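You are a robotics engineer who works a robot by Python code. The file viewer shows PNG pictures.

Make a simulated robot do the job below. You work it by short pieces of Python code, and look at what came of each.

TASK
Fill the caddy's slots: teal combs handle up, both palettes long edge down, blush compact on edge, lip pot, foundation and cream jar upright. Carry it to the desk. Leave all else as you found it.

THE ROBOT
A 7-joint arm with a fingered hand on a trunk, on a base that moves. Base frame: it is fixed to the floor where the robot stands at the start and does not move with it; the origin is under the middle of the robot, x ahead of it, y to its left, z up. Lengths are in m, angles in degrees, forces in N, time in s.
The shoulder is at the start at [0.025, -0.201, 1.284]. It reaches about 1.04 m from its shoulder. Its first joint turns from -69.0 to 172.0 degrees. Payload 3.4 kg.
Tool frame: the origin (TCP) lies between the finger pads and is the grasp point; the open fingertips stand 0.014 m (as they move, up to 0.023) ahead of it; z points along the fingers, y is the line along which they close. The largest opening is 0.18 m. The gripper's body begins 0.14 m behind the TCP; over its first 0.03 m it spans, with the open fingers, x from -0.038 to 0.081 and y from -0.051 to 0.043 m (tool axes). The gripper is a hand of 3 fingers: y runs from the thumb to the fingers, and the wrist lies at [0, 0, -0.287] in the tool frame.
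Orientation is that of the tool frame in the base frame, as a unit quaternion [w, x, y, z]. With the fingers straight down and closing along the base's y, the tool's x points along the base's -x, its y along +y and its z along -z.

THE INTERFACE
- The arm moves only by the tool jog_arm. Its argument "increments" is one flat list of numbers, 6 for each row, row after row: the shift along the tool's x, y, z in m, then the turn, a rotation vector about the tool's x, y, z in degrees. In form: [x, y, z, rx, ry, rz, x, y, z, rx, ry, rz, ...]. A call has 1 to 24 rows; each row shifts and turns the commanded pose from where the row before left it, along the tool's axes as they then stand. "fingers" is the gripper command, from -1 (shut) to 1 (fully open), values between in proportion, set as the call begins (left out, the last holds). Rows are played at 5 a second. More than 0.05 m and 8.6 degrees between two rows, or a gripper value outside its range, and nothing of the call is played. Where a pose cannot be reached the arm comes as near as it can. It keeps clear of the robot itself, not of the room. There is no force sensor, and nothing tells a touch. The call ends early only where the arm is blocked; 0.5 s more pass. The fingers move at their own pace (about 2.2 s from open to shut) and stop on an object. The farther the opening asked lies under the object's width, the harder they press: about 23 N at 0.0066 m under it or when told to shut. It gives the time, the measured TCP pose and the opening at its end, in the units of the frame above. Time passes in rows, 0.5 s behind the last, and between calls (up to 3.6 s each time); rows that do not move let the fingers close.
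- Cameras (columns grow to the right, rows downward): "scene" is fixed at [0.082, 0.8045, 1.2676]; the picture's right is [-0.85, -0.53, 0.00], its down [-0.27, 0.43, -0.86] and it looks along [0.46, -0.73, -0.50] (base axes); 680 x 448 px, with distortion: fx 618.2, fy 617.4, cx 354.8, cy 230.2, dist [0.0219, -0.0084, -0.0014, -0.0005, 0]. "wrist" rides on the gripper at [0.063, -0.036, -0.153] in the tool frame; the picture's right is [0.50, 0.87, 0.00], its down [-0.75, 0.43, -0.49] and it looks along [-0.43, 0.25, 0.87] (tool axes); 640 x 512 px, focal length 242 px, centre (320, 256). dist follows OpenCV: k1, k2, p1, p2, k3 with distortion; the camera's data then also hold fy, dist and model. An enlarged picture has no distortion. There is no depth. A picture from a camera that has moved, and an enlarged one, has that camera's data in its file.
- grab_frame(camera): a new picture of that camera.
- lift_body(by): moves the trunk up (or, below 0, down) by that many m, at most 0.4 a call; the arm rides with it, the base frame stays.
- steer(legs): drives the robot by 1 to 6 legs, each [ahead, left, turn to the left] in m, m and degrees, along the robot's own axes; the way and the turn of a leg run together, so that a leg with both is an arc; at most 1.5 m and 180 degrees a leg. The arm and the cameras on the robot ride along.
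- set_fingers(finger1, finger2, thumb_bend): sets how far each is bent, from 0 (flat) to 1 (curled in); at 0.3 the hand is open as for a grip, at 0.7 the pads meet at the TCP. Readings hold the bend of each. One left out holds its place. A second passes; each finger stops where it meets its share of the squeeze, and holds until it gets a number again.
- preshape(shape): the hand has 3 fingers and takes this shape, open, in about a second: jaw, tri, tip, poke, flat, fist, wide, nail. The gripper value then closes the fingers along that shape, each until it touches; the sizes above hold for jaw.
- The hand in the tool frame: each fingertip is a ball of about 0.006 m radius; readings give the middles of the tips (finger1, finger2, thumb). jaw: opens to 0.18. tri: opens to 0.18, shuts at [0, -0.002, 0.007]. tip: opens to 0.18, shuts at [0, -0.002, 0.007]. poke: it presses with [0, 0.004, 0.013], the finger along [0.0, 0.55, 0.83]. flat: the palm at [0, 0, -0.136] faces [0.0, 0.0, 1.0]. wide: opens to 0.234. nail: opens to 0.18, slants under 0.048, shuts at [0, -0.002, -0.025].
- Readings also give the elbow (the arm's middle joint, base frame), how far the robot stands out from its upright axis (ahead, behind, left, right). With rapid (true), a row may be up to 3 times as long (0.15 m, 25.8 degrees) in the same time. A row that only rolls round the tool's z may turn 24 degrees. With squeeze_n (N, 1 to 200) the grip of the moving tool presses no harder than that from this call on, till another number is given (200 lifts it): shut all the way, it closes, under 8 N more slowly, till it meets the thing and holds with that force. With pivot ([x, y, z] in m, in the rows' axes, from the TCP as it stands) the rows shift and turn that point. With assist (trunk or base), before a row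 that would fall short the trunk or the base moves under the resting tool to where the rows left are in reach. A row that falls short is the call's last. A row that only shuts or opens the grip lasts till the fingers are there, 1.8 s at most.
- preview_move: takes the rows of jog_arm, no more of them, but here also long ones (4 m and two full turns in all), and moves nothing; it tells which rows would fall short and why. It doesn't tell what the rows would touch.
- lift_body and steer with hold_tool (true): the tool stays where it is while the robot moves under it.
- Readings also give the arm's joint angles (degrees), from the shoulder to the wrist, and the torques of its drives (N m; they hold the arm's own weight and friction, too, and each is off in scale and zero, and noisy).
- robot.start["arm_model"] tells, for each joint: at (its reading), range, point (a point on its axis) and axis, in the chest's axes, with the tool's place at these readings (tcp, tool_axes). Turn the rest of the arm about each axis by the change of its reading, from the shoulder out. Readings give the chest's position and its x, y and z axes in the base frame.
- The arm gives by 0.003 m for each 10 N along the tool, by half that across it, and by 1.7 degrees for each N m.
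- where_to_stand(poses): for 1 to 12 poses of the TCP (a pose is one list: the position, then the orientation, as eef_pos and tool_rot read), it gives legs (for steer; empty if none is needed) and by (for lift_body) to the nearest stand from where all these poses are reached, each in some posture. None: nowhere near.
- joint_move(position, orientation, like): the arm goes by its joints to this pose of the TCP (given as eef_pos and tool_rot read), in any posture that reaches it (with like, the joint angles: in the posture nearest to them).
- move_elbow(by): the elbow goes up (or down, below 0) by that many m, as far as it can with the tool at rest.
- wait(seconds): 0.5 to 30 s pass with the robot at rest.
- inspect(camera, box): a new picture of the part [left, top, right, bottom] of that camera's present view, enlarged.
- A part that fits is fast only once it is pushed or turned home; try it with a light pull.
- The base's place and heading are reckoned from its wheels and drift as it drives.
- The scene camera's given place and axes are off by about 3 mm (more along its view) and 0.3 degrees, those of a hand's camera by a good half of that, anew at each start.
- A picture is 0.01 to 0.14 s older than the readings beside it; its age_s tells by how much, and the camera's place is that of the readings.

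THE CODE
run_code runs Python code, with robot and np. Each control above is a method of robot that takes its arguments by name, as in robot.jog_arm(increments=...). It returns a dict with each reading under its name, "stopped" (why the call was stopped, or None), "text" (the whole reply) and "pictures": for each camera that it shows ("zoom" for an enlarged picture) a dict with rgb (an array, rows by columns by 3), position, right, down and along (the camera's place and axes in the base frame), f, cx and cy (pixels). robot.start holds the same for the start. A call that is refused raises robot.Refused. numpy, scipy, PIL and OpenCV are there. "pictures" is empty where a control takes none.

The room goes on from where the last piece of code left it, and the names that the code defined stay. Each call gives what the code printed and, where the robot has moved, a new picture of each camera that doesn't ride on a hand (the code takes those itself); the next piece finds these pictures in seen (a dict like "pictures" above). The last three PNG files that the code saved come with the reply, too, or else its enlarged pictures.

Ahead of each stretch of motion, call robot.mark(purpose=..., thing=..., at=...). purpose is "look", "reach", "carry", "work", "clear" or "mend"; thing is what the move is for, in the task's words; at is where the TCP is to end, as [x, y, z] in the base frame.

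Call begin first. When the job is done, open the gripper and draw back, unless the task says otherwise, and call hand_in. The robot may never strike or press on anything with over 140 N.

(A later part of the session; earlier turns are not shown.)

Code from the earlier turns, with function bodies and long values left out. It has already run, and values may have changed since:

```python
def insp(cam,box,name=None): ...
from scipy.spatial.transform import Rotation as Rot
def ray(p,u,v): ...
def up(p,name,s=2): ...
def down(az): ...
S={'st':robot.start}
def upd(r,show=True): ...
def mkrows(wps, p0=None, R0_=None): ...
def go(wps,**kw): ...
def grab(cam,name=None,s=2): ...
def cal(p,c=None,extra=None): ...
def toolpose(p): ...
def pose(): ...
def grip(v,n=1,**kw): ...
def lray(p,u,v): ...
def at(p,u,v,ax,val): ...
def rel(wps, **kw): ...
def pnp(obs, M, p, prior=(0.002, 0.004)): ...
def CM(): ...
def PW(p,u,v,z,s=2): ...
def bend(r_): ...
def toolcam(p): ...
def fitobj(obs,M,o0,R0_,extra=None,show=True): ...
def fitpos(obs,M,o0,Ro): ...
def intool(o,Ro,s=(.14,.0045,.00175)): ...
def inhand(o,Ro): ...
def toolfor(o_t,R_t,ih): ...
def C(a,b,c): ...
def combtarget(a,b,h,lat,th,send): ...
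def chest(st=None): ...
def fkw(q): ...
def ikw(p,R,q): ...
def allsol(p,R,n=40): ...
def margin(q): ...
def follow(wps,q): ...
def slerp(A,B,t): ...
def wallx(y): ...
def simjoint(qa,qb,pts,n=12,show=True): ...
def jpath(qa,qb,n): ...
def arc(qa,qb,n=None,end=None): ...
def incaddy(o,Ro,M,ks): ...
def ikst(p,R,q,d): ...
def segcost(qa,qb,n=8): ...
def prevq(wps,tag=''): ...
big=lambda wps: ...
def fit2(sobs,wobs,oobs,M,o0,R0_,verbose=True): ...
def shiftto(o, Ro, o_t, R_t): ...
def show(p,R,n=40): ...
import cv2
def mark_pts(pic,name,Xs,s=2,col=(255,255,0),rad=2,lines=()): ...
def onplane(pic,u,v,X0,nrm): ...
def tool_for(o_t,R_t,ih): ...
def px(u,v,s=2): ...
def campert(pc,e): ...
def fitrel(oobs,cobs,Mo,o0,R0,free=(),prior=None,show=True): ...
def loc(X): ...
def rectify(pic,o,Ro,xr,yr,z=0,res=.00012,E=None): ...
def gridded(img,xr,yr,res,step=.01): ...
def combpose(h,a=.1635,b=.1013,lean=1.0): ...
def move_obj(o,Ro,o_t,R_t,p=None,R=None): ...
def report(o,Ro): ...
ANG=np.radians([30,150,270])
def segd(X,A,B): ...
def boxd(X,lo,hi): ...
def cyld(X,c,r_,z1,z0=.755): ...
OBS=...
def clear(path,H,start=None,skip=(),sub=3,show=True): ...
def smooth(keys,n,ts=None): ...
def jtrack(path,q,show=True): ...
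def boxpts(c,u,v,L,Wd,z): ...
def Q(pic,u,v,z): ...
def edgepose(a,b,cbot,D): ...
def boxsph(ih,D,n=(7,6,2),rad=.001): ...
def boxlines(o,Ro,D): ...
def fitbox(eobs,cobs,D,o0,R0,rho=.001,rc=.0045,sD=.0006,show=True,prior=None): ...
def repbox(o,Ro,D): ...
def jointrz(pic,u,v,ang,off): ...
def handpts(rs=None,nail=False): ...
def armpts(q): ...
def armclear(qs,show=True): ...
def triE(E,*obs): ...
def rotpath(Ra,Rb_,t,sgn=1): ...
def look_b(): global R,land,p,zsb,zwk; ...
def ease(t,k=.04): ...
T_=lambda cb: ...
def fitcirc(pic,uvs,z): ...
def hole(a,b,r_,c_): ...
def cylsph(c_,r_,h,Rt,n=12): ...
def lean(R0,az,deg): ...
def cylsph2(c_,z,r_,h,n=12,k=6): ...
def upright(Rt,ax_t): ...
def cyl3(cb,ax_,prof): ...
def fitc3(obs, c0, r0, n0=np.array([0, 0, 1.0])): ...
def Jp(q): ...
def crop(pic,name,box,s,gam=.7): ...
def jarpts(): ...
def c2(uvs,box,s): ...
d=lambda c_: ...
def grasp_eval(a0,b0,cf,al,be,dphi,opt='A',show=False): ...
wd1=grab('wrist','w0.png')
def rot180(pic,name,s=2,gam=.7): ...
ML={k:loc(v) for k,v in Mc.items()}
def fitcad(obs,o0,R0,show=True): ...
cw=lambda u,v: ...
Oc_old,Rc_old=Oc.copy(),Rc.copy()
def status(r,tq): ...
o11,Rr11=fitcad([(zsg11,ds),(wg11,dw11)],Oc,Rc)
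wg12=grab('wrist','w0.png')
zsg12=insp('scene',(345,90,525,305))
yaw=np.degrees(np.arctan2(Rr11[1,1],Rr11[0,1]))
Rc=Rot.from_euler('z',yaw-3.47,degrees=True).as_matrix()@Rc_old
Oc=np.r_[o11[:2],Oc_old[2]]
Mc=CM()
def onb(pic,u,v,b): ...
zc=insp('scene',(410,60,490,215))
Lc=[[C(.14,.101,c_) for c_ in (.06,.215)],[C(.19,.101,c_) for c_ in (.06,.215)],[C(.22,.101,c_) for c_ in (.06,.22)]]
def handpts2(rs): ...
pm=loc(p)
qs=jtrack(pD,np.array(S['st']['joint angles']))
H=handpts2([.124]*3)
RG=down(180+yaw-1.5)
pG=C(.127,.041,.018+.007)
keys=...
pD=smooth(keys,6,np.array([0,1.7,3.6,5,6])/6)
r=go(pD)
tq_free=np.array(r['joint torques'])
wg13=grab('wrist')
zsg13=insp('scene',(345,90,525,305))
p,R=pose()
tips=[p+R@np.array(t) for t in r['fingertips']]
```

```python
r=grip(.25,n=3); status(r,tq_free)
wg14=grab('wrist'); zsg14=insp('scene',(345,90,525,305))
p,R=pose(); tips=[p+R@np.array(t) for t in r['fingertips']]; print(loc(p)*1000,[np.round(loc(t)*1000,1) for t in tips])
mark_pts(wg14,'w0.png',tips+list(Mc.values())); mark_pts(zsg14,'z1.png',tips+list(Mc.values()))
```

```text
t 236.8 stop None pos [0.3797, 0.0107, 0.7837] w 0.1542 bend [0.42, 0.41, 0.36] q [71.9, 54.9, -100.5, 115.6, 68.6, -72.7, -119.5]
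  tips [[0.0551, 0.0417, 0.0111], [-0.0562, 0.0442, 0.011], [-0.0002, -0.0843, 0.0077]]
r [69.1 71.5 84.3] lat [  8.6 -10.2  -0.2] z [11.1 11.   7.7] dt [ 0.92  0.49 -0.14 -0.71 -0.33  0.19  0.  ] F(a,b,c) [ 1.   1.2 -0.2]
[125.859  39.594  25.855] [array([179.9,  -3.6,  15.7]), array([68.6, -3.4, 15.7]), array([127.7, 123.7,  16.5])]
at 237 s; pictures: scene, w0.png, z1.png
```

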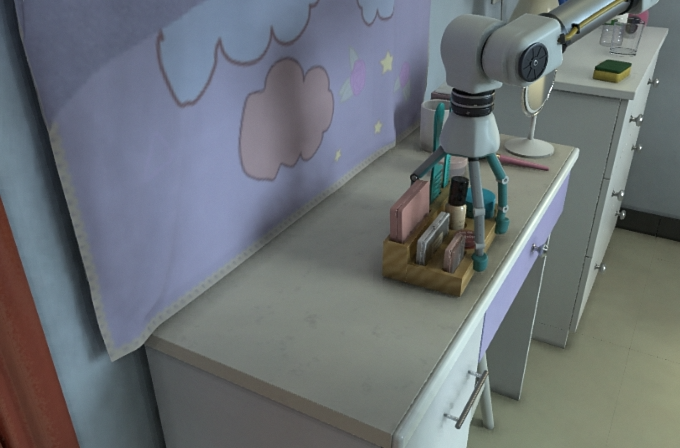

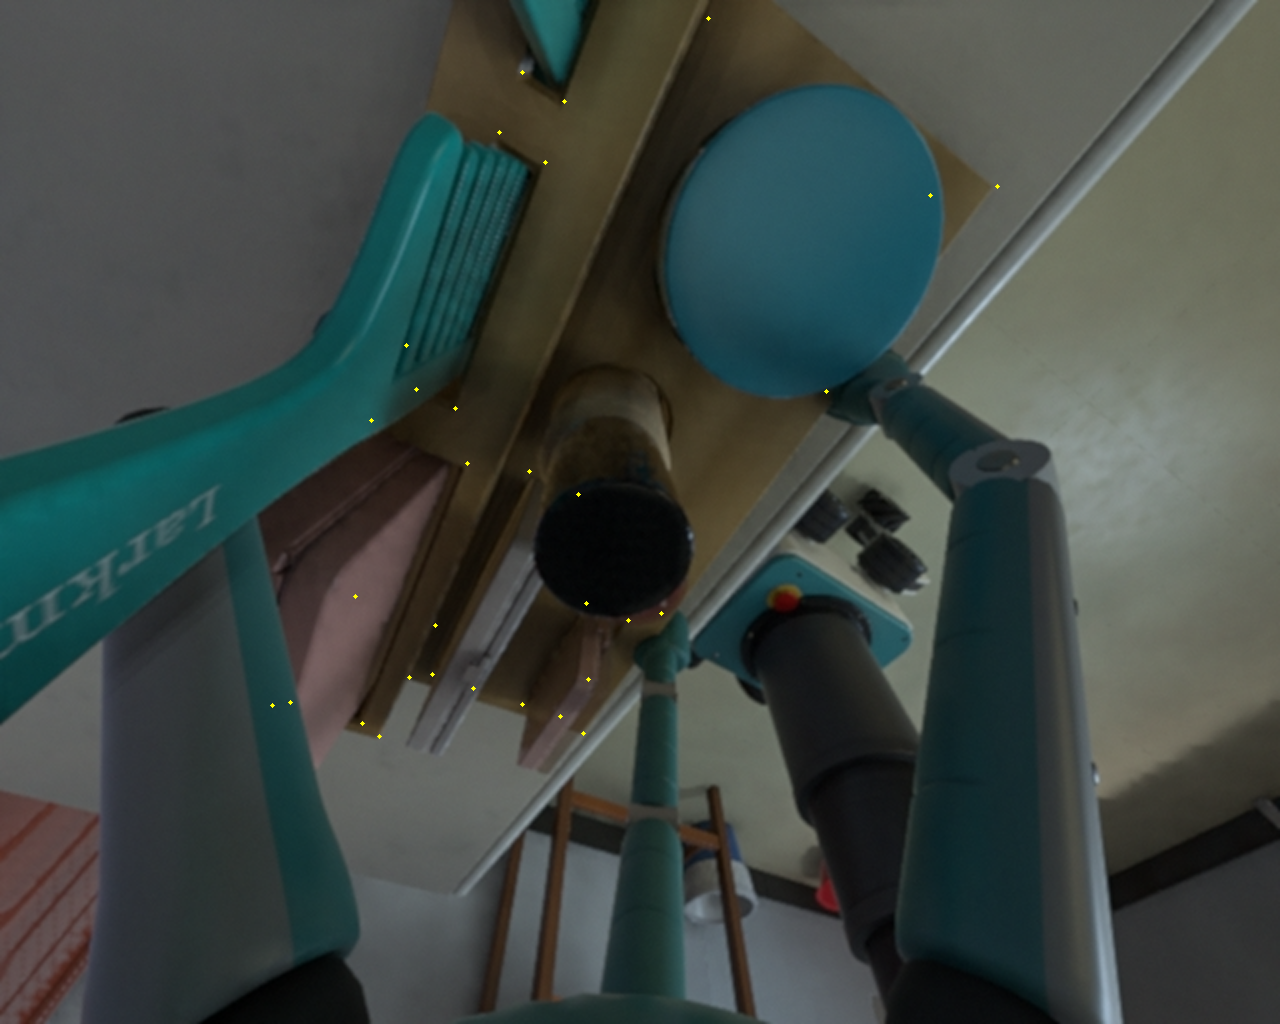

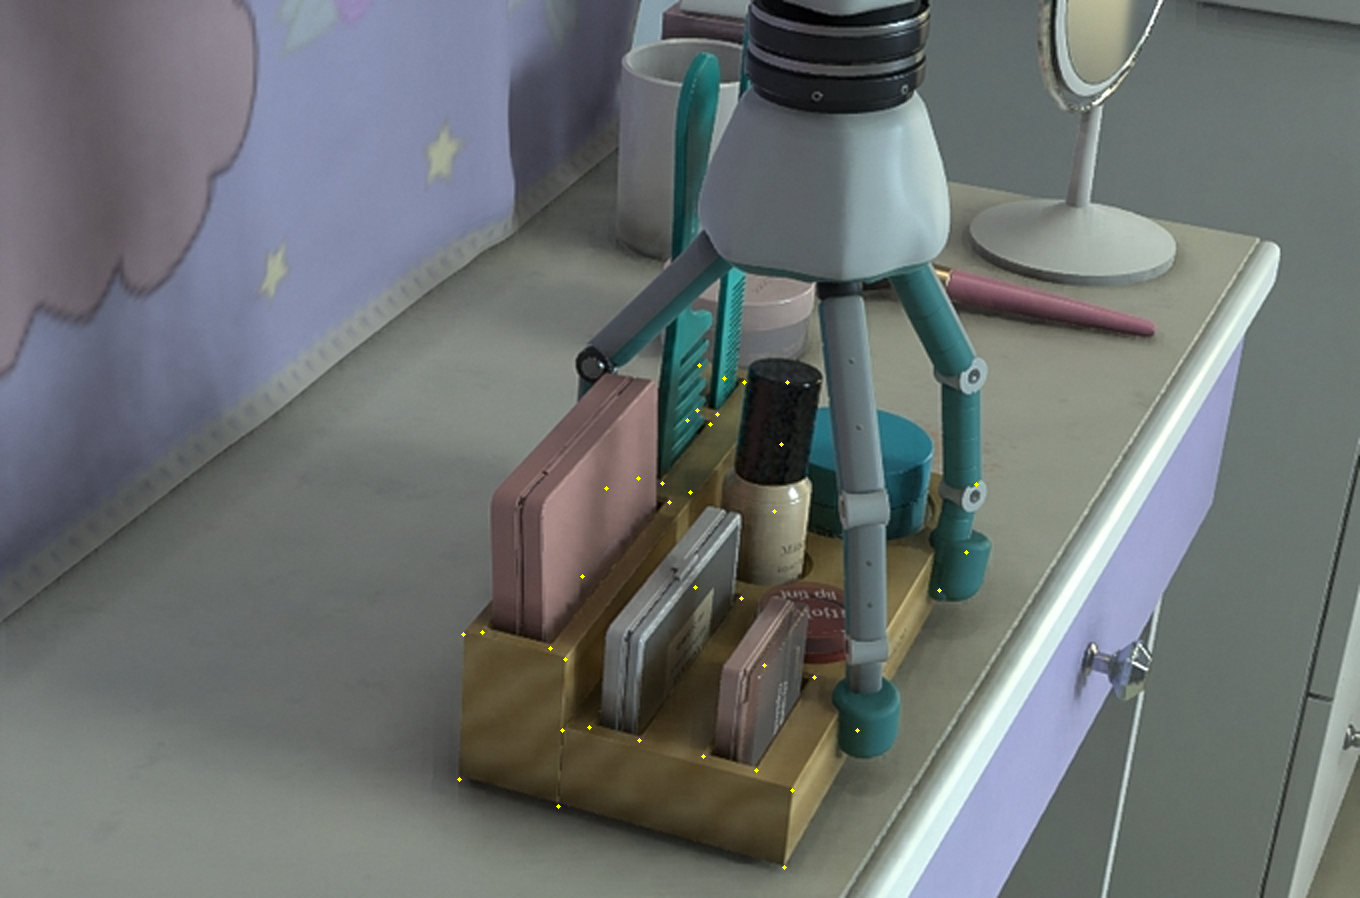

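```python
p,R=toolpose(wg14); ihC=(R.T@(Oc-p),R.T@Rc)
robot.mark(purpose='carry',thing='caddy',at=[-.33,1.27,.79])
r=rel([((0,0,.003),None,.003),((0,0,.007),None,.004),((0,0,.017),None,.005)]); status(r,tq_free)
wg15=grab('wrist'); zsg15=insp('scene',(365,170,515,300))
p2,R2=toolpose(wg15); Mv=[p2+R2@(ihC[0]+ihC[1]@X) for X in ML.values()]
tips=[p2+R2@np.array(t) for t in r['fingertips']]
mark_pts(wg15,'w0.png',tips+Mv); mark_pts(zsg15,'z1.png',tips+Mv)
```

```text
t 238.6 stop None pos [0.3818, 0.0099, 0.7994] w 0.157 bend [0.42, 0.41, 0.36] q [72.8, 56.2, -99.7, 118.1, 68.2, -73.6, -118.3]
  err mm [-0.414 -1.34  -0.706] deg [ 0.118 -1.105 -0.328]
r [69.3 71.1 85.8] lat [ 6.5 -9.3  0.3] z [11.5 12.   7.5] dt [ 4.94  0.65  3.97  1.87 -0.82  0.11 -0.03] F(a,b,c) [ 0.2 -1.6 12.9]
at 239 s; pictures: scene, w0.png, z1.png
```

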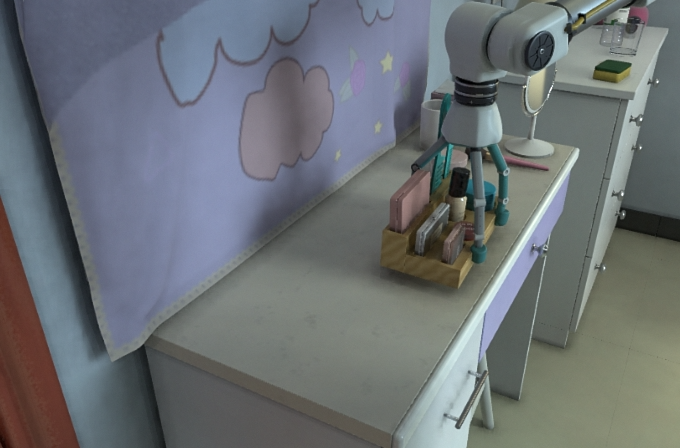

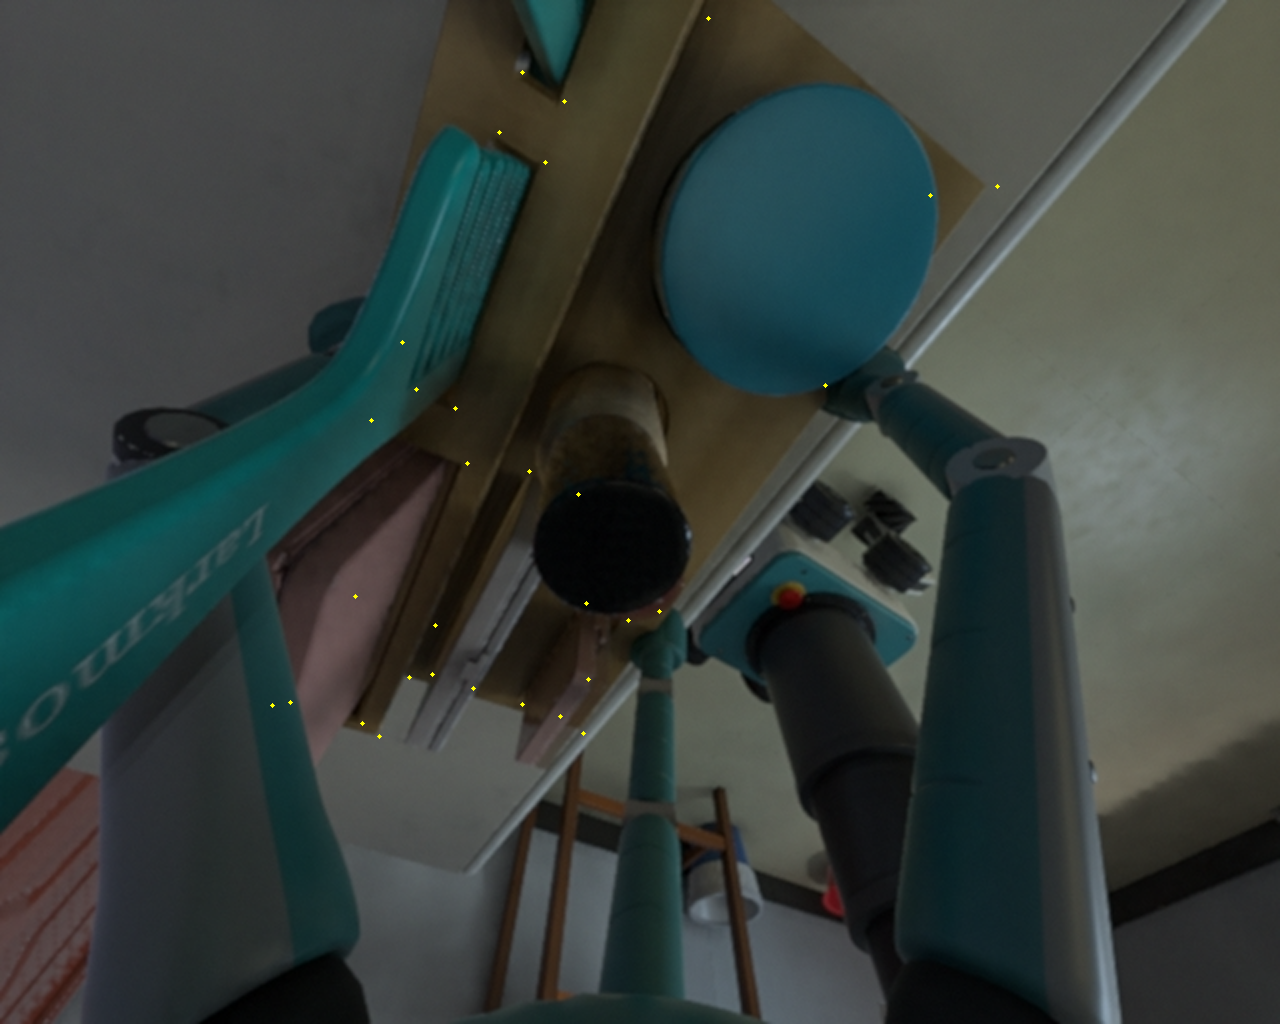

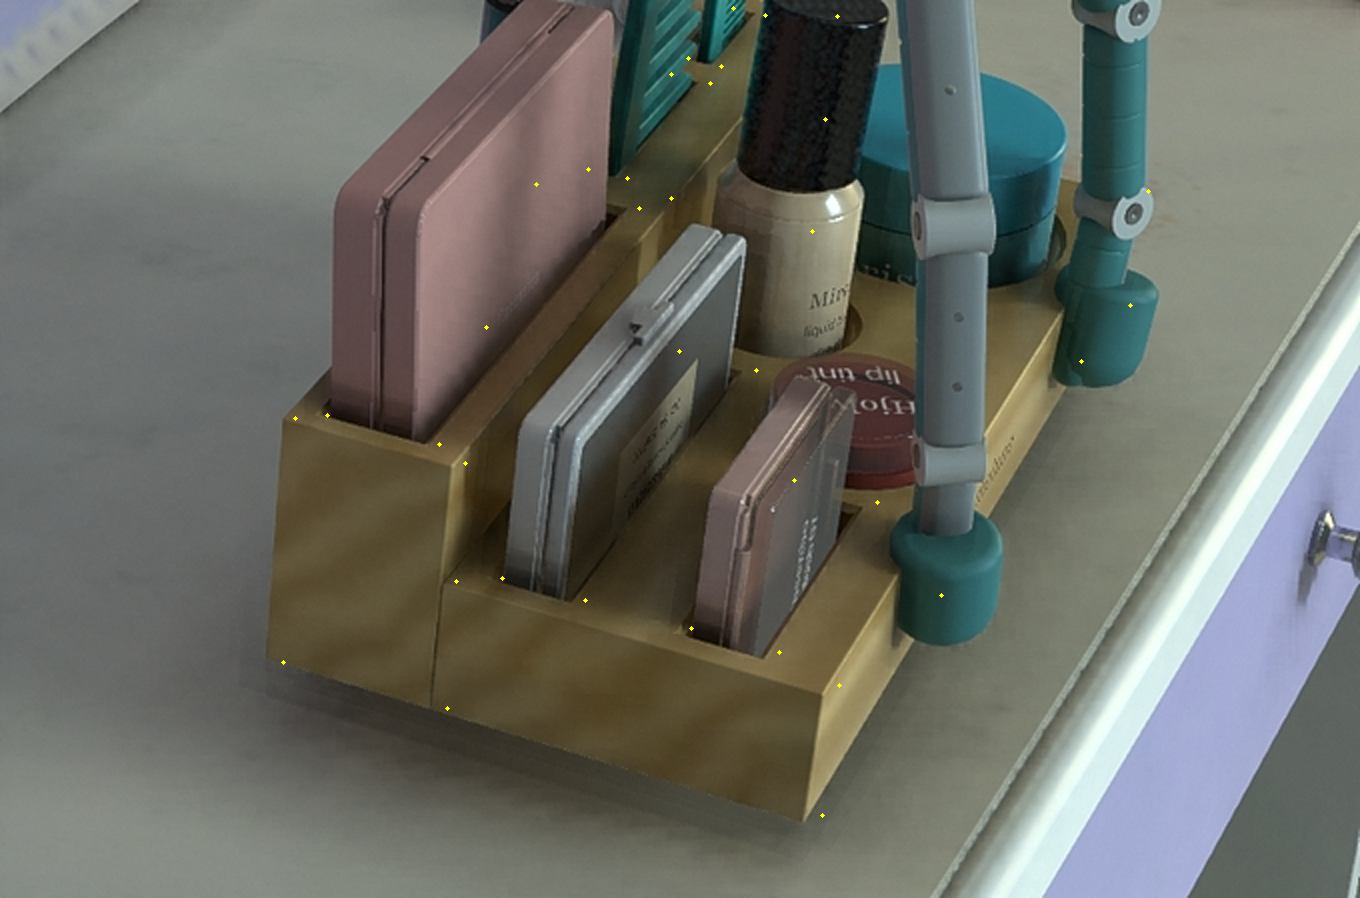

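```python
wg16=grab('wrist'); zsg16=insp('scene',(365,170,515,300)); up(zsg16,'z1.png',2); crop(wg16,'w0.png',(150,0,520,400),3,.55)
zw16=insp('wrist',(380,130,520,260)); crop(zw16,'z0.png',(0,0,640,512),2,.55)
```

```text
at 239 s; pictures: z1.png, w0.png, z0.png
```

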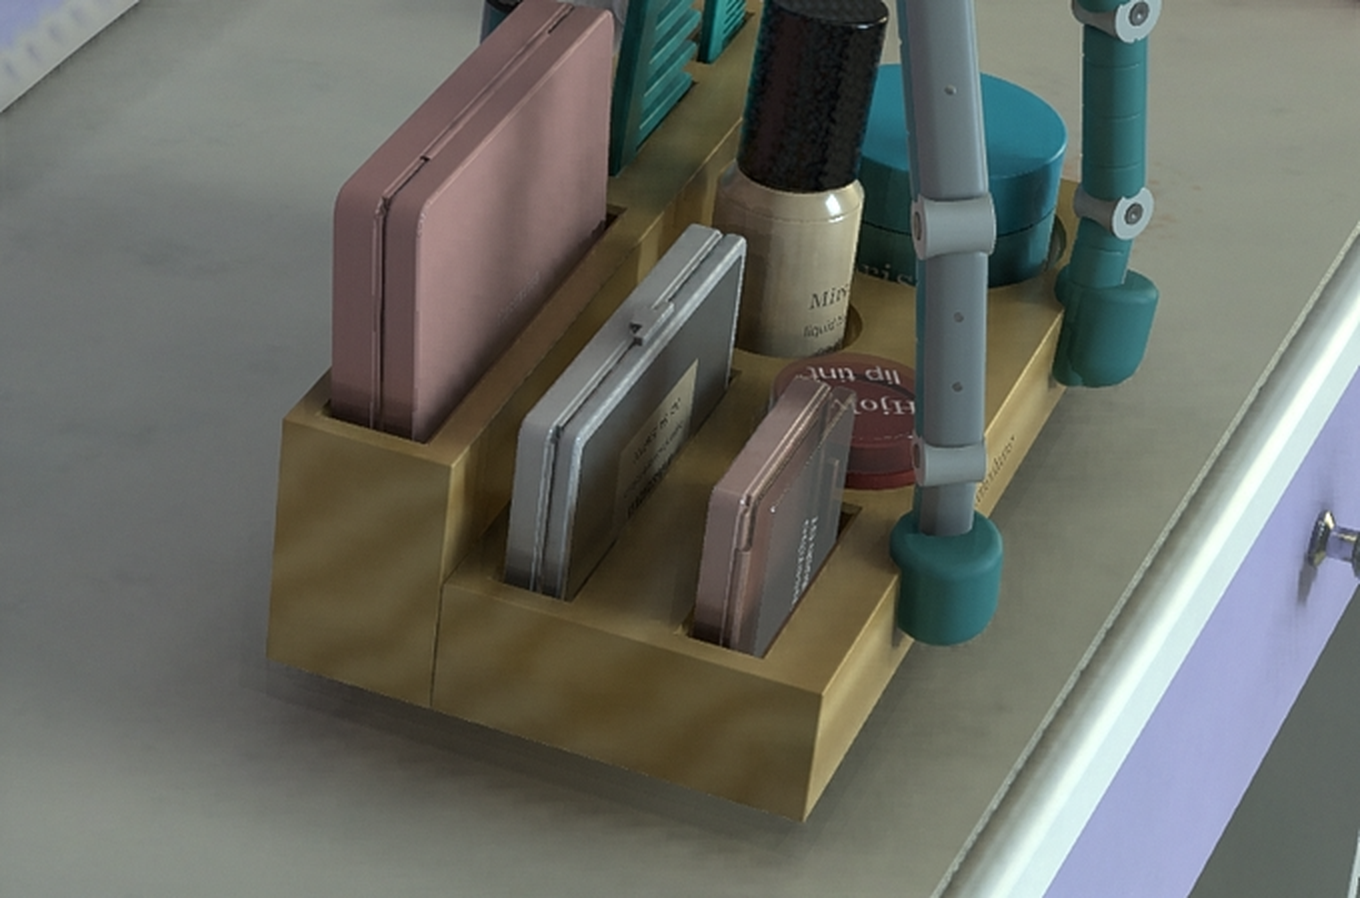

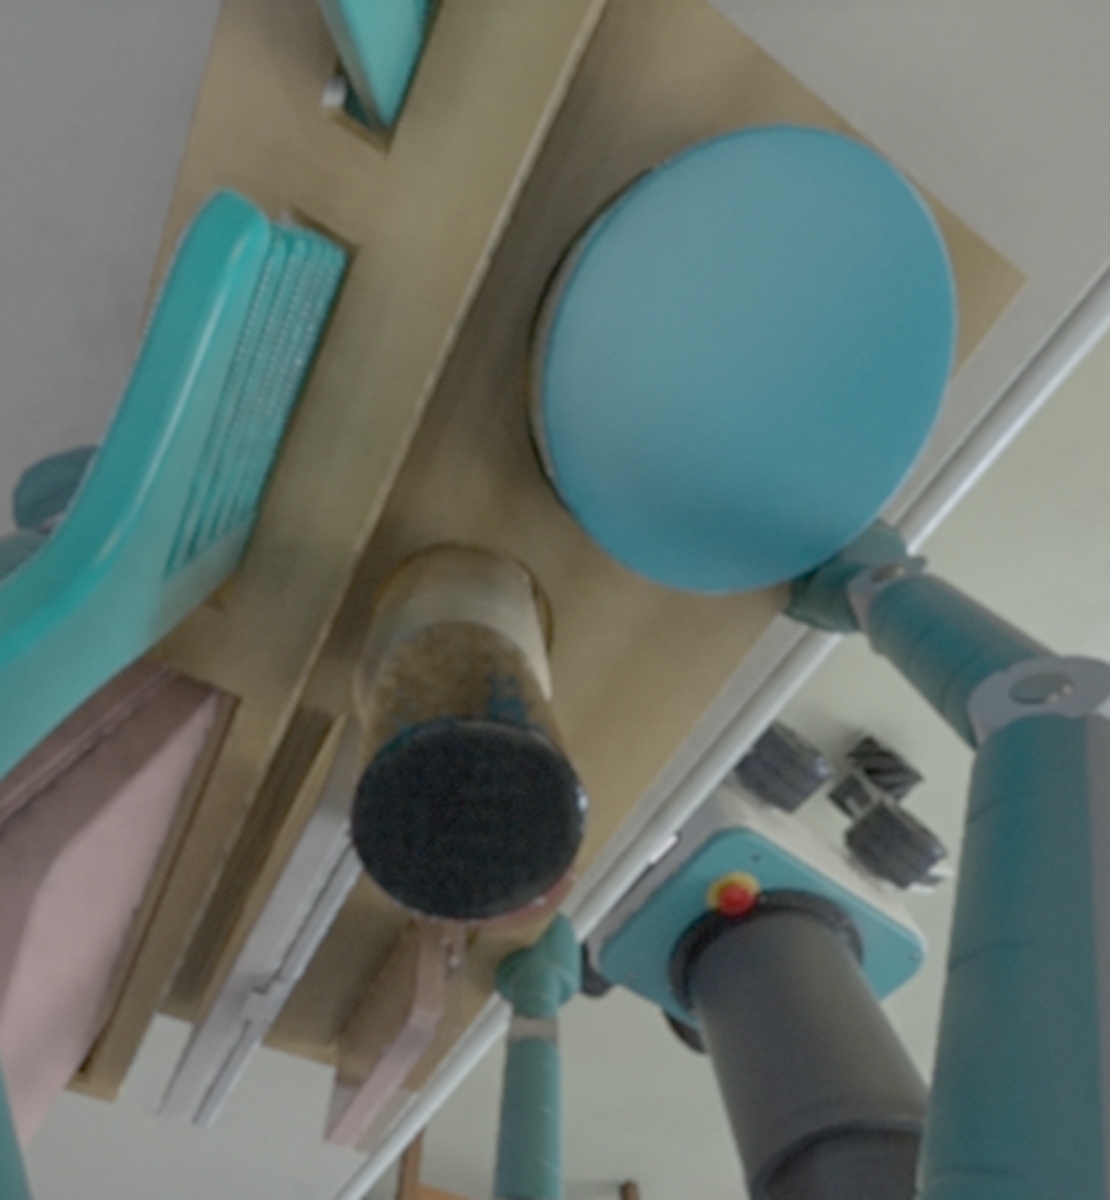

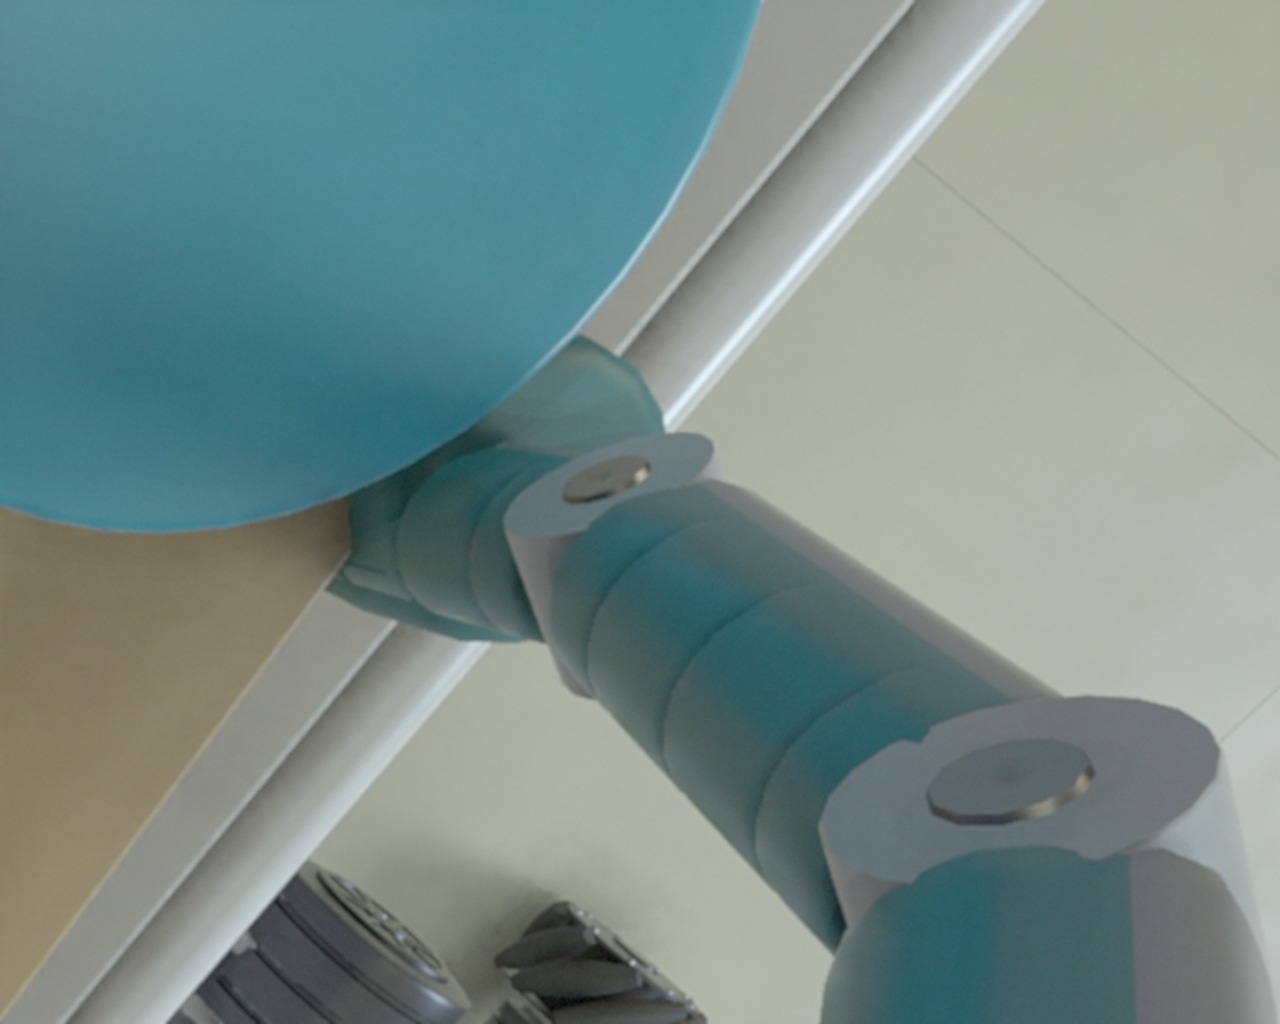

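```python
cw2=lambda u,v: c2([(u,v)],(150,0),3)[0]
ds={'nfb':(805,822),'nft':(823,694),'nb0':(267,657),'nb2':(284,418),'nm2':(451,464),'nm1':(443,583),'nm0':(432,706),'bk_ff':(630,209),'sh_ff':(864,508),'sh_nf':(766,660),'bk_nf':(425,445)}
dw16={'fft':cw2(1028,277),'nm2':cw2(116,1101),'bk_ff':cw2(242,697),'c1_ff':cw2(361,247),'c2_nf':cw2(388,154),'c2_nb':cw2(320,112),'nft':cw2(420,1090)}
o16,Rr16=fitcad([(zsg16,ds),(wg16,dw16)],Oc+[0,0,.014],Rc)
print('rot',np.degrees(Rot.from_matrix(Rc.T@Rr16).as_rotvec()),'shift',Rc.T@(o16-Oc)*1000)
for k in ('nfb','nb0','ffb','fb0'): print(k,round((o16+Rr16@ML[k]-Oc)[2]*1000,1),end=' ')
p,R=toolpose(wg16); print([np.round(Rr16.T@(p+R@np.array(t)-o16)*1000,1) for t in S['st']['fingertips']])
ihC=(R.T@(o16-p),R.T@Rr16)
PATCH={'jar_top':(395,35,440,65),'jar_low':(368,160,400,200),'c2slot':(252,25,290,60),'bkslot':(212,215,245,250),'navy':(215,310,260,350),'step':(295,60,330,110)}
def slip(pic,ref=None):
    ref=ref or wg16; out={}
    g=lambda q_:cv2.resize(cv2.GaussianBlur(np.log(q_['rgb'].astype(np.float32)+8),(0,0),.7),None,fx=4,fy=4,interpolation=cv2.INTER_CUBIC)
    A_,B_=g(ref),g(pic)
    for k,(x0,y0,x1,y1) in PATCH.items():
        m=14; T=A_[y0*4:y1*4,x0*4:x1*4]; W_=B_[(y0-m)*4:(y1+m)*4,(x0-m)*4:(x1+m)*4]
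        s=cv2.matchTemplate(W_,T,cv2.TM_CCOEFF_NORMED); _,mx,_,l=cv2.minMaxLoc(s)
        out[k]=(l[0]/4-m,l[1]/4-m,round(mx,2))
    print(out)
slip(wg15); slip(wg14)
print(S['st']['stands out'],S['st']['robot x, y, heading'],S['st']['elbow'])
```

```text
nfb [-0.2  0.1] nft [ 0.  -0.1] nb0 [0.1 0.3] nb2 [ 0.  -0.2] nm2 [0.5 0.2] nm1 [-0.1 -0.2] nm0 [-0.2  0.5] bk_ff [ 0.  -0.3] sh_ff [-0.  -0.1] sh_nf [-0.5 -0.2] bk_nf [0.5 0. ] fft [0.1 0.3] nm2 [ 0.1 -0. ] bk_ff [ 0.4 -0.2] c1_ff [-0.4 -0.1] c2_nf [-0.4  0. ] c2_nb [ 0.2 -0.2] nft [-0.1  0.2] 
rot [ 2.276 -0.224 -0.446] shift [-0.221  3.887 13.632]
nfb 13.6 nb0 18.4 ffb 14.5 fb0 19.3 [array([182.8,  -4.5,  16.6]), array([69.8, -5.3, 16.5]), array([129.4, 122.6,  15.6])]
{'jar_top': (0.0, 0.0, 1.0), 'jar_low': (0.0, 0.0, 1.0), 'c2slot': (0.0, 0.0, 1.0), 'bkslot': (0.0, 0.0, 1.0), 'navy': (0.0, 0.0, 1.0), 'step': (0.0, 0.0, 1.0)}
{'jar_top': (2.5, 0.5, 1.0), 'jar_low': (2.5, 1.25, 0.99), 'c2slot': (1.25, 1.0, 0.97), 'bkslot': (1.25, 1.25, 0.99), 'navy': (1.25, 1.25, 0.99), 'step': (2.75, -1.25, 0.99)}
[0.574, 0.273, 0.262, 0.583] [-0.101, 0.2455, 0.3] [0.1546, -0.2542, 1.2013]
at 239 s; pictures: none, as the robot has not moved
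```

```python
p,R=pose(); Ru=upright(R,ihC[1][:,2]); dR=Ru@R.T
print(np.degrees(Rot.from_matrix(dR).as_rotvec()))
r=rel([((-.001,0,.007),slerp(np.eye(3),dR,.15),.008),((-.004,0,.02),slerp(np.eye(3),dR,.4),.014),((-.012,0,.048),slerp(np.eye(3),dR,.85),.015),((-.015,0,.06),dR,.007)]); status(r,tq_free)
wg17=grab('wrist'); slip(wg17)
zsg17=insp('scene',(355,110,535,290))
p2,R2=toolpose(wg17); Mv=[p2+R2@(ihC[0]+ihC[1]@X) for X in ML.values()]; print('bottom z',[round((p2+R2@(ihC[0]+ihC[1]@ML[k]))[2],4) for k in ('nfb','nb0','ffb','fb0')])
mark_pts(wg17,'w0.png',Mv); mark_pts(zsg17,'z1.png',Mv)
for uv in [(760,110),(940,140),(1005,200),(715,300)]: print(uv,Q(wd1,*uv,.04))
```

```text
[-0.018  2.286 -0.   ]
t 240.3 stop None pos [0.3666, 0.0102, 0.8587] w 0.1561 bend [0.42, 0.41, 0.36] q [77.6, 58.8, -96.0, 123.2, 76.3, -80.4, -118.4]
  err mm [ 1.629 -0.158  0.287] deg [0.279 0.053 0.058]
r [69.3 70.8 85. ] lat [  6.5 -10.   -0.2] z [11.5 10.6  7.1] dt [ 5.15  0.    5.01  0.63 -0.67 -0.05 -0.15] F(a,b,c) [-0.1  0.8 11.9]
{'jar_top': (-0.75, 0.5, 0.99), 'jar_low': (0.5, 0.0, 0.99), 'c2slot': (0.0, 0.0, 0.96), 'bkslot': (0.0, 0.0, 0.98), 'navy': (0.25, 0.25, 0.99), 'step': (0.25, 0.5, 1.0)}
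bottom z [np.float64(0.8341), np.float64(0.8341), np.float64(0.8329), np.float64(0.8329)]
(760, 110) [0.077 0.063 0.04 ]
(940, 140) [-0.29   0.055  0.04 ]
(1005, 200) [-0.496  0.129  0.04 ]
(715, 300) [0.069 0.404 0.04 ]
at 240 s; pictures: scene, w0.png, z1.png
```

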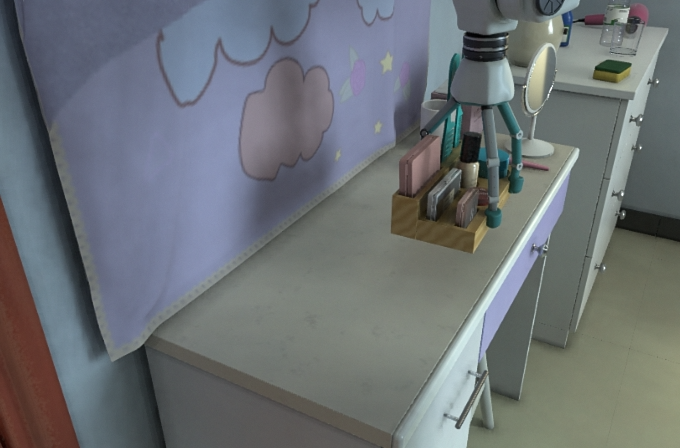

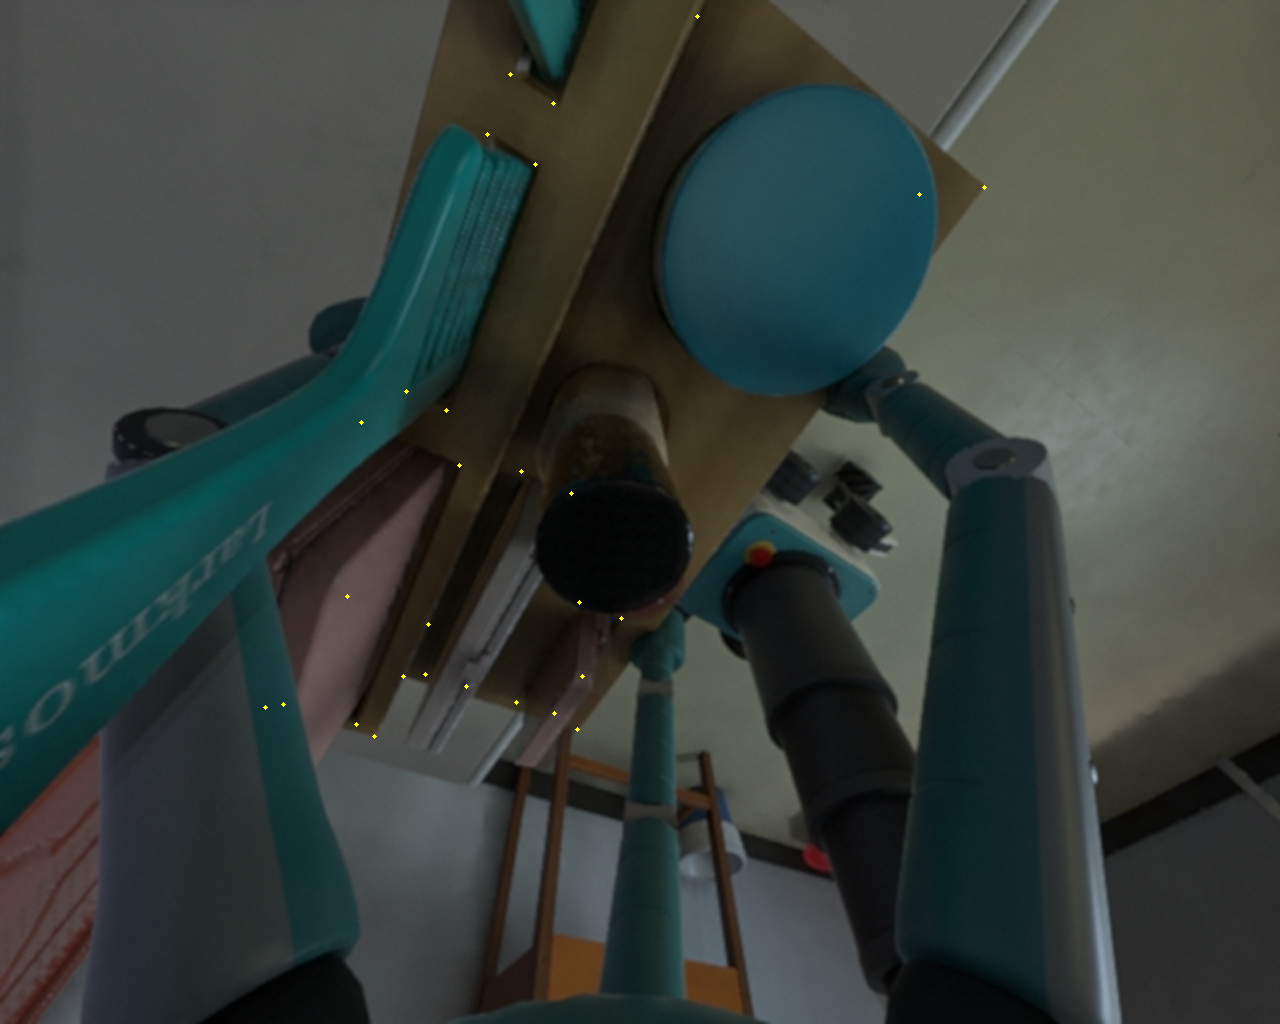

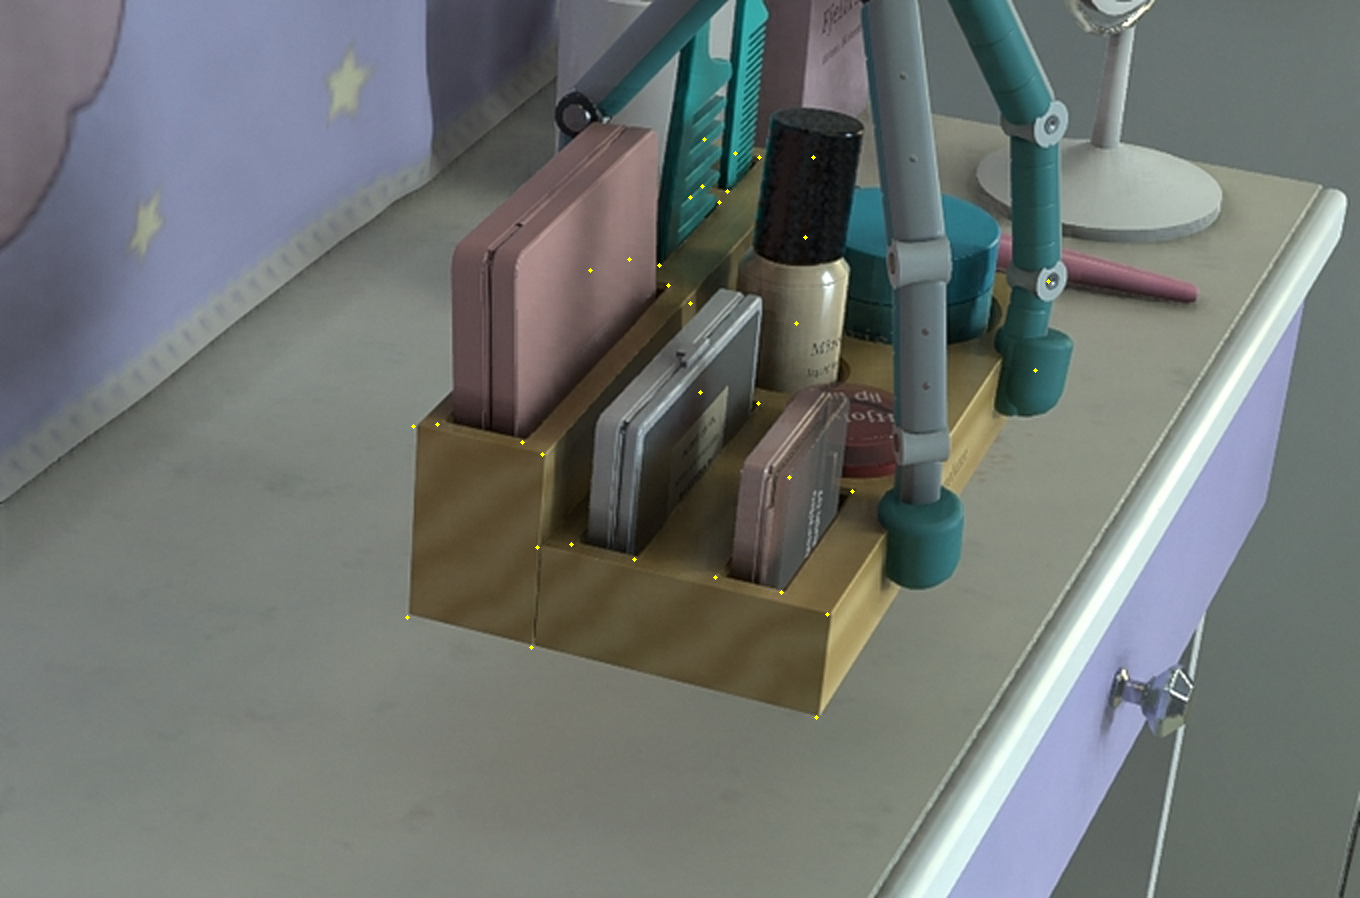

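```python
for uv in [(1110,850),(1225,762),(1280,735),(830,860)]: print('skirting',Q(wg17,*uv,0.))
def R2d(t): t=np.radians(t); return np.array([[np.cos(t),-np.sin(t)],[np.sin(t),np.cos(t)]])
def Vm(t):
    t=np.radians(t)
    return np.eye(2) if abs(t)<1e-6 else np.array([[np.sin(t),-(1-np.cos(t))],[1-np.cos(t),np.sin(t)]])/t
def leg(a,b):
    d=R2d(-a[2])@(np.array(b[:2])-np.array(a[:2])); return [*map(float,np.linalg.solve(Vm(b[2]-a[2]),d)),float(b[2]-a[2])]
b0=np.array(S['st']['robot x, y, heading'])
oc=p2+R2@ihC[0]; Rcc=R2@ihC[1]; cen=oc+Rcc@np.array([.121,.0595,0]); cyaw=np.degrees(np.arctan2(Rcc[1,1],Rcc[0,1]))
cr=R2d(-b0[2])@(cen[:2]-b0[:2]); er=R2d(-b0[2])@(np.array(S['st']['elbow'][:2])-b0[:2]); print(cr,er,cyaw)
D0=np.array([-.158,1.12]); du=-R2d(3.5)[:,0]; dv=R2d(3.5)[:,1]
tgt=D0+.23*du+.17*dv; hd=93.5-(cyaw-b0[2])
bF=np.r_[tgt-R2d(hd)@(cr+[.07,0]),hd]; print(tgt,bF)
bM=np.array([-.49,.35,42.])
legs=[leg(b0,bM),leg(bM,bF)]; print(legs)
for a,l in ((b0,legs[0]),(bM,legs[1])):
    for t in np.linspace(0,1,6)[1:]:
        pos=a[:2]+R2d(a[2])@Vm(l[2]*t)@(np.array(l[:2])*t); th=a[2]+l[2]*t
        el=pos+R2d(th)@er
        print(np.round(pos,2),round(th),'caddy',np.round(pos+R2d(th)@cr,2),'elbow',np.round(el,2),'to scene cam',round(np.hypot(el[0]-.082,el[1]-.8045),2),'front corners',np.round(pos+R2d(th)@[.23,.24],2),np.round(pos+R2d(th)@[.23,-.24],2))
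```

```text
skirting [-2.702  0.705  0.   ]
skirting [-2.419  0.104  0.   ]
skirting [-2.414 -0.085  0.   ]
skirting [-1.661  1.421  0.   ]
[ 0.488 -0.231] [ 0.244 -0.514] 5.890685303759263
[-0.398  1.276] [-0.649  0.726 87.909]
[[-0.3322839094086826, 0.24311030167631892, 41.7], [0.28129243082420424, 0.31137590115303876, 45.90931469624074]]
[-0.17  0.29] 9 caddy [0.35 0.13] elbow [ 0.15 -0.18] to scene cam 0.99 front corners [0.02 0.56] [0.09 0.09]
[-0.25  0.32] 17 caddy [0.29 0.24] elbow [ 0.14 -0.1 ] to scene cam 0.9 front corners [-0.1   0.62] [0.04 0.16]
[-0.33  0.34] 25 caddy [0.21 0.34] elbow [ 0.11 -0.02] to scene cam 0.82 front corners [-0.22  0.66] [-0.02  0.22]
[-0.41  0.35] 34 caddy [0.13 0.43] elbow [0.08 0.06] to scene cam 0.74 front corners [-0.35  0.68] [-0.08  0.28]
[-0.49  0.35] 42 caddy [0.03 0.51] elbow [0.03 0.13] to scene cam 0.68 front corners [-0.48  0.68] [-0.16  0.33]
[-0.5   0.43] 51 caddy [-0.01  0.67] elbow [0.06 0.3 ] to scene cam 0.5 front corners [-0.54  0.76] [-0.17  0.46]
[-0.52  0.52] 60 caddy [-0.07  0.83] elbow [0.05 0.47] to scene cam 0.33 front corners [-0.61  0.83] [-0.19  0.6 ]
[-0.55  0.59] 70 caddy [-0.16  0.97] elbow [0.02 0.64] to scene cam 0.18 front corners [-0.69  0.89] [-0.24  0.72]
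[-0.59  0.66] 79 caddy [-0.27  1.1 ] elbow [-0.04  0.8 ] to scene cam 0.12 front corners [-0.78  0.94] [-0.31  0.84]
[-0.65  0.73] 88 caddy [-0.4   1.21] elbow [-0.13  0.95] to scene cam 0.25 front corners [-0.88  0.97] [-0.4   0.95]
at 240 s; pictures: none, as the robot has not moved
```

```python
bM=np.array([-.62,.37,56.])
legs=[leg(b0,bM),leg(bM,bF)]; print(legs)
dm=9
for a,l in ((b0,legs[0]),(bM,legs[1])):
    for t in np.linspace(0,1,21)[1:]:
        pos=a[:2]+R2d(a[2])@Vm(l[2]*t)@(np.array(l[:2])*t); th=a[2]+l[2]*t; el=pos+R2d(th)@er; dm=min(dm,np.hypot(el[0]-.082,el[1]-.8045))
print('elbow to camera',dm)
robot.mark(purpose='carry',thing='caddy',at=[float(tgt[0]),float(tgt[1]-.02),.788])
r=upd(robot.steer(legs=legs)); print(r['text'])
wg18=grab('wrist','w0.png'); slip(wg18)
```

```text
[[-0.41493266042922494, 0.3689384012602878, 55.7], [0.33428392531869283, 0.1394768674269595, 31.90931469624074]]
elbow to camera 0.15632006235221843
t 246.0 stop None pos [-0.3988, 1.1816, 0.8598] w 0.1561 bend [0.42, 0.41, 0.36] q [77.6, 58.8, -96.0, 123.2, 76.3, -80.4, -118.4]
t: 246.0
eef_pos: [-0.3988, 1.1816, 0.8598]
tool_rot: [0.022, 1.0, 0.02, -0.002]
gripper_width: 0.1561
shape: wide
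bend: [0.42, 0.41, 0.36]
fingertips: [[0.0545, 0.0413, 0.012], [-0.0578, 0.0433, 0.0107], [-0.0002, -0.085, 0.0071]]
joint angles: [77.6, 58.8, -96.0, 123.2, 76.3, -80.4, -118.4]
joint torques: [22.55, 2.08, 13.29, 3.05, -1.67, -0.02, 0.05]
elbow: [-0.1319, 0.9495, 1.2268]
trunk travel left (down, up): [-0.389, 0.154]
robot x, y, heading: [-0.6552, 0.7243, 87.9]
stands out: [0.562, 0.279, 0.266, 0.591]
chest position: [-0.6486, 0.7332, 1.2819]
chest axes: [[0.0359, 0.9991, -0.0223], [-0.9993, 0.036, 0.0055], [0.0063, 0.0221, 0.9997]]
cut short: leg 1
{'jar_top': (-1.5, -0.75, 0.86), 'jar_low': (-1.75, -0.25, 0.9), 'c2slot': (0.0, 0.0, 0.84), 'bkslot': (-0.75, 0.75, 0.86), 'navy': (3.5, -6.0, 0.94), 'step': (6.75, -14.0, 0.96)}
at 246 s; pictures: scene, w0.png
```

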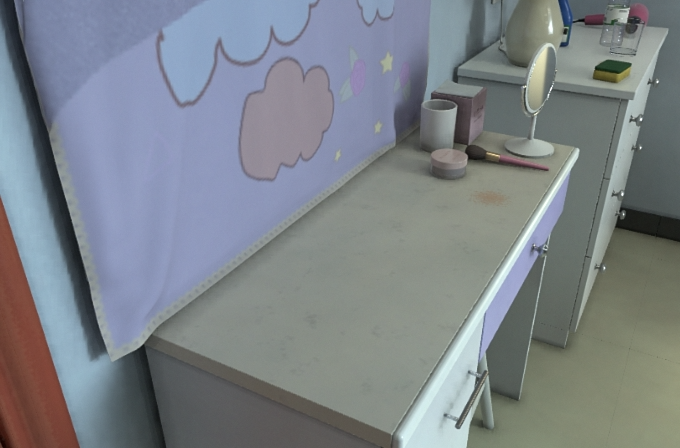

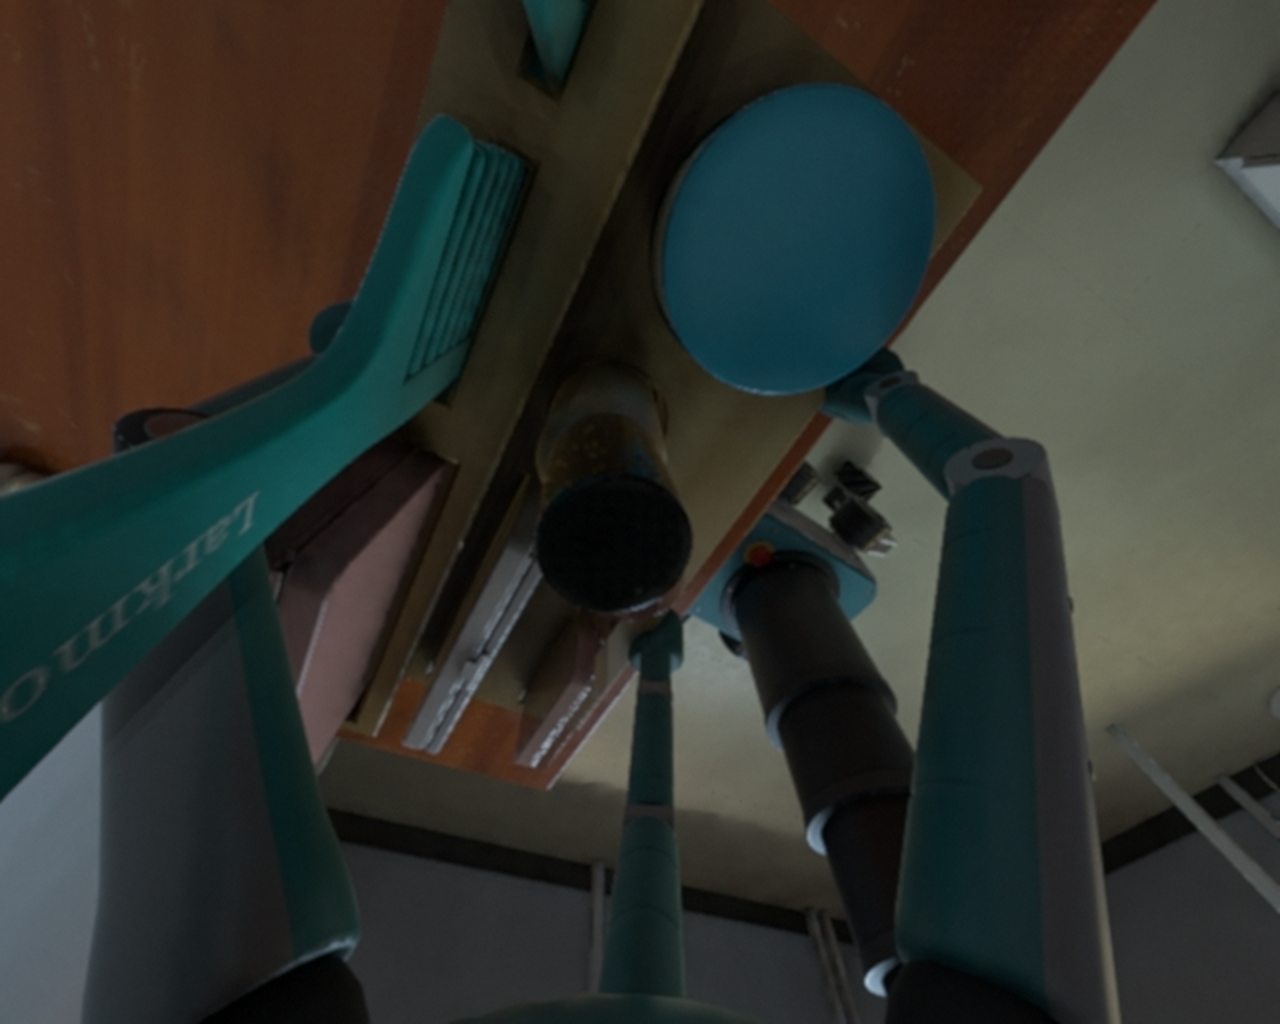

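```python
za=insp('wrist',(160,380,480,512)); rot180(za,'z0.png',2,.55)
zb_=insp('wrist',(520,330,640,512)); rot180(zb_,'z1.png',2,.55)
for zt in (.75,.76,.77):
    print(zt,[np.round(Q(wg18,*uv,zt)[:2],3).tolist() for uv in [(1157,0),(1000,205),(830,420),(690,610),(548,788),(340,738),(15,470)]])
p2,R2=toolpose(wg18); oc=p2+R2@ihC[0]; Rcc=R2@ihC[1]
print([np.round(oc+Rcc@ML[k],3).tolist() for k in ('nfb','nb0','ffb','fb0')])
for uv in [(598,862),(812,912),(1115,728),(1222,780),(1215,160)]: print(uv,Q(wg18,*uv,0))
```

```text
0.75 [[-0.161, 1.084], [-0.238, 1.079], [-0.357, 1.073], [-0.514, 1.058], [-0.764, 1.045], [-0.781, 1.229], [-0.625, 1.45]]
0.76 [[-0.168, 1.09], [-0.242, 1.084], [-0.356, 1.078], [-0.508, 1.065], [-0.747, 1.051], [-0.764, 1.229], [-0.614, 1.441]]
0.77 [[-0.175, 1.095], [-0.246, 1.09], [-0.355, 1.084], [-0.501, 1.071], [-0.731, 1.058], [-0.747, 1.229], [-0.602, 1.432]]
[[-0.524, 1.134, 0.834], [-0.531, 1.253, 0.834], [-0.282, 1.149, 0.833], [-0.289, 1.268, 0.832]]
(598, 862) [-2.392  0.092  0.   ]
(812, 912) [-2.338 -1.096  0.   ]
(1115, 728) [-0.71  -1.026  0.   ]
(1222, 780) [-0.679 -1.736  0.   ]
(1215, 160) [0.299 0.395 0.   ]
at 246 s; pictures: z0.png, z1.png
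```

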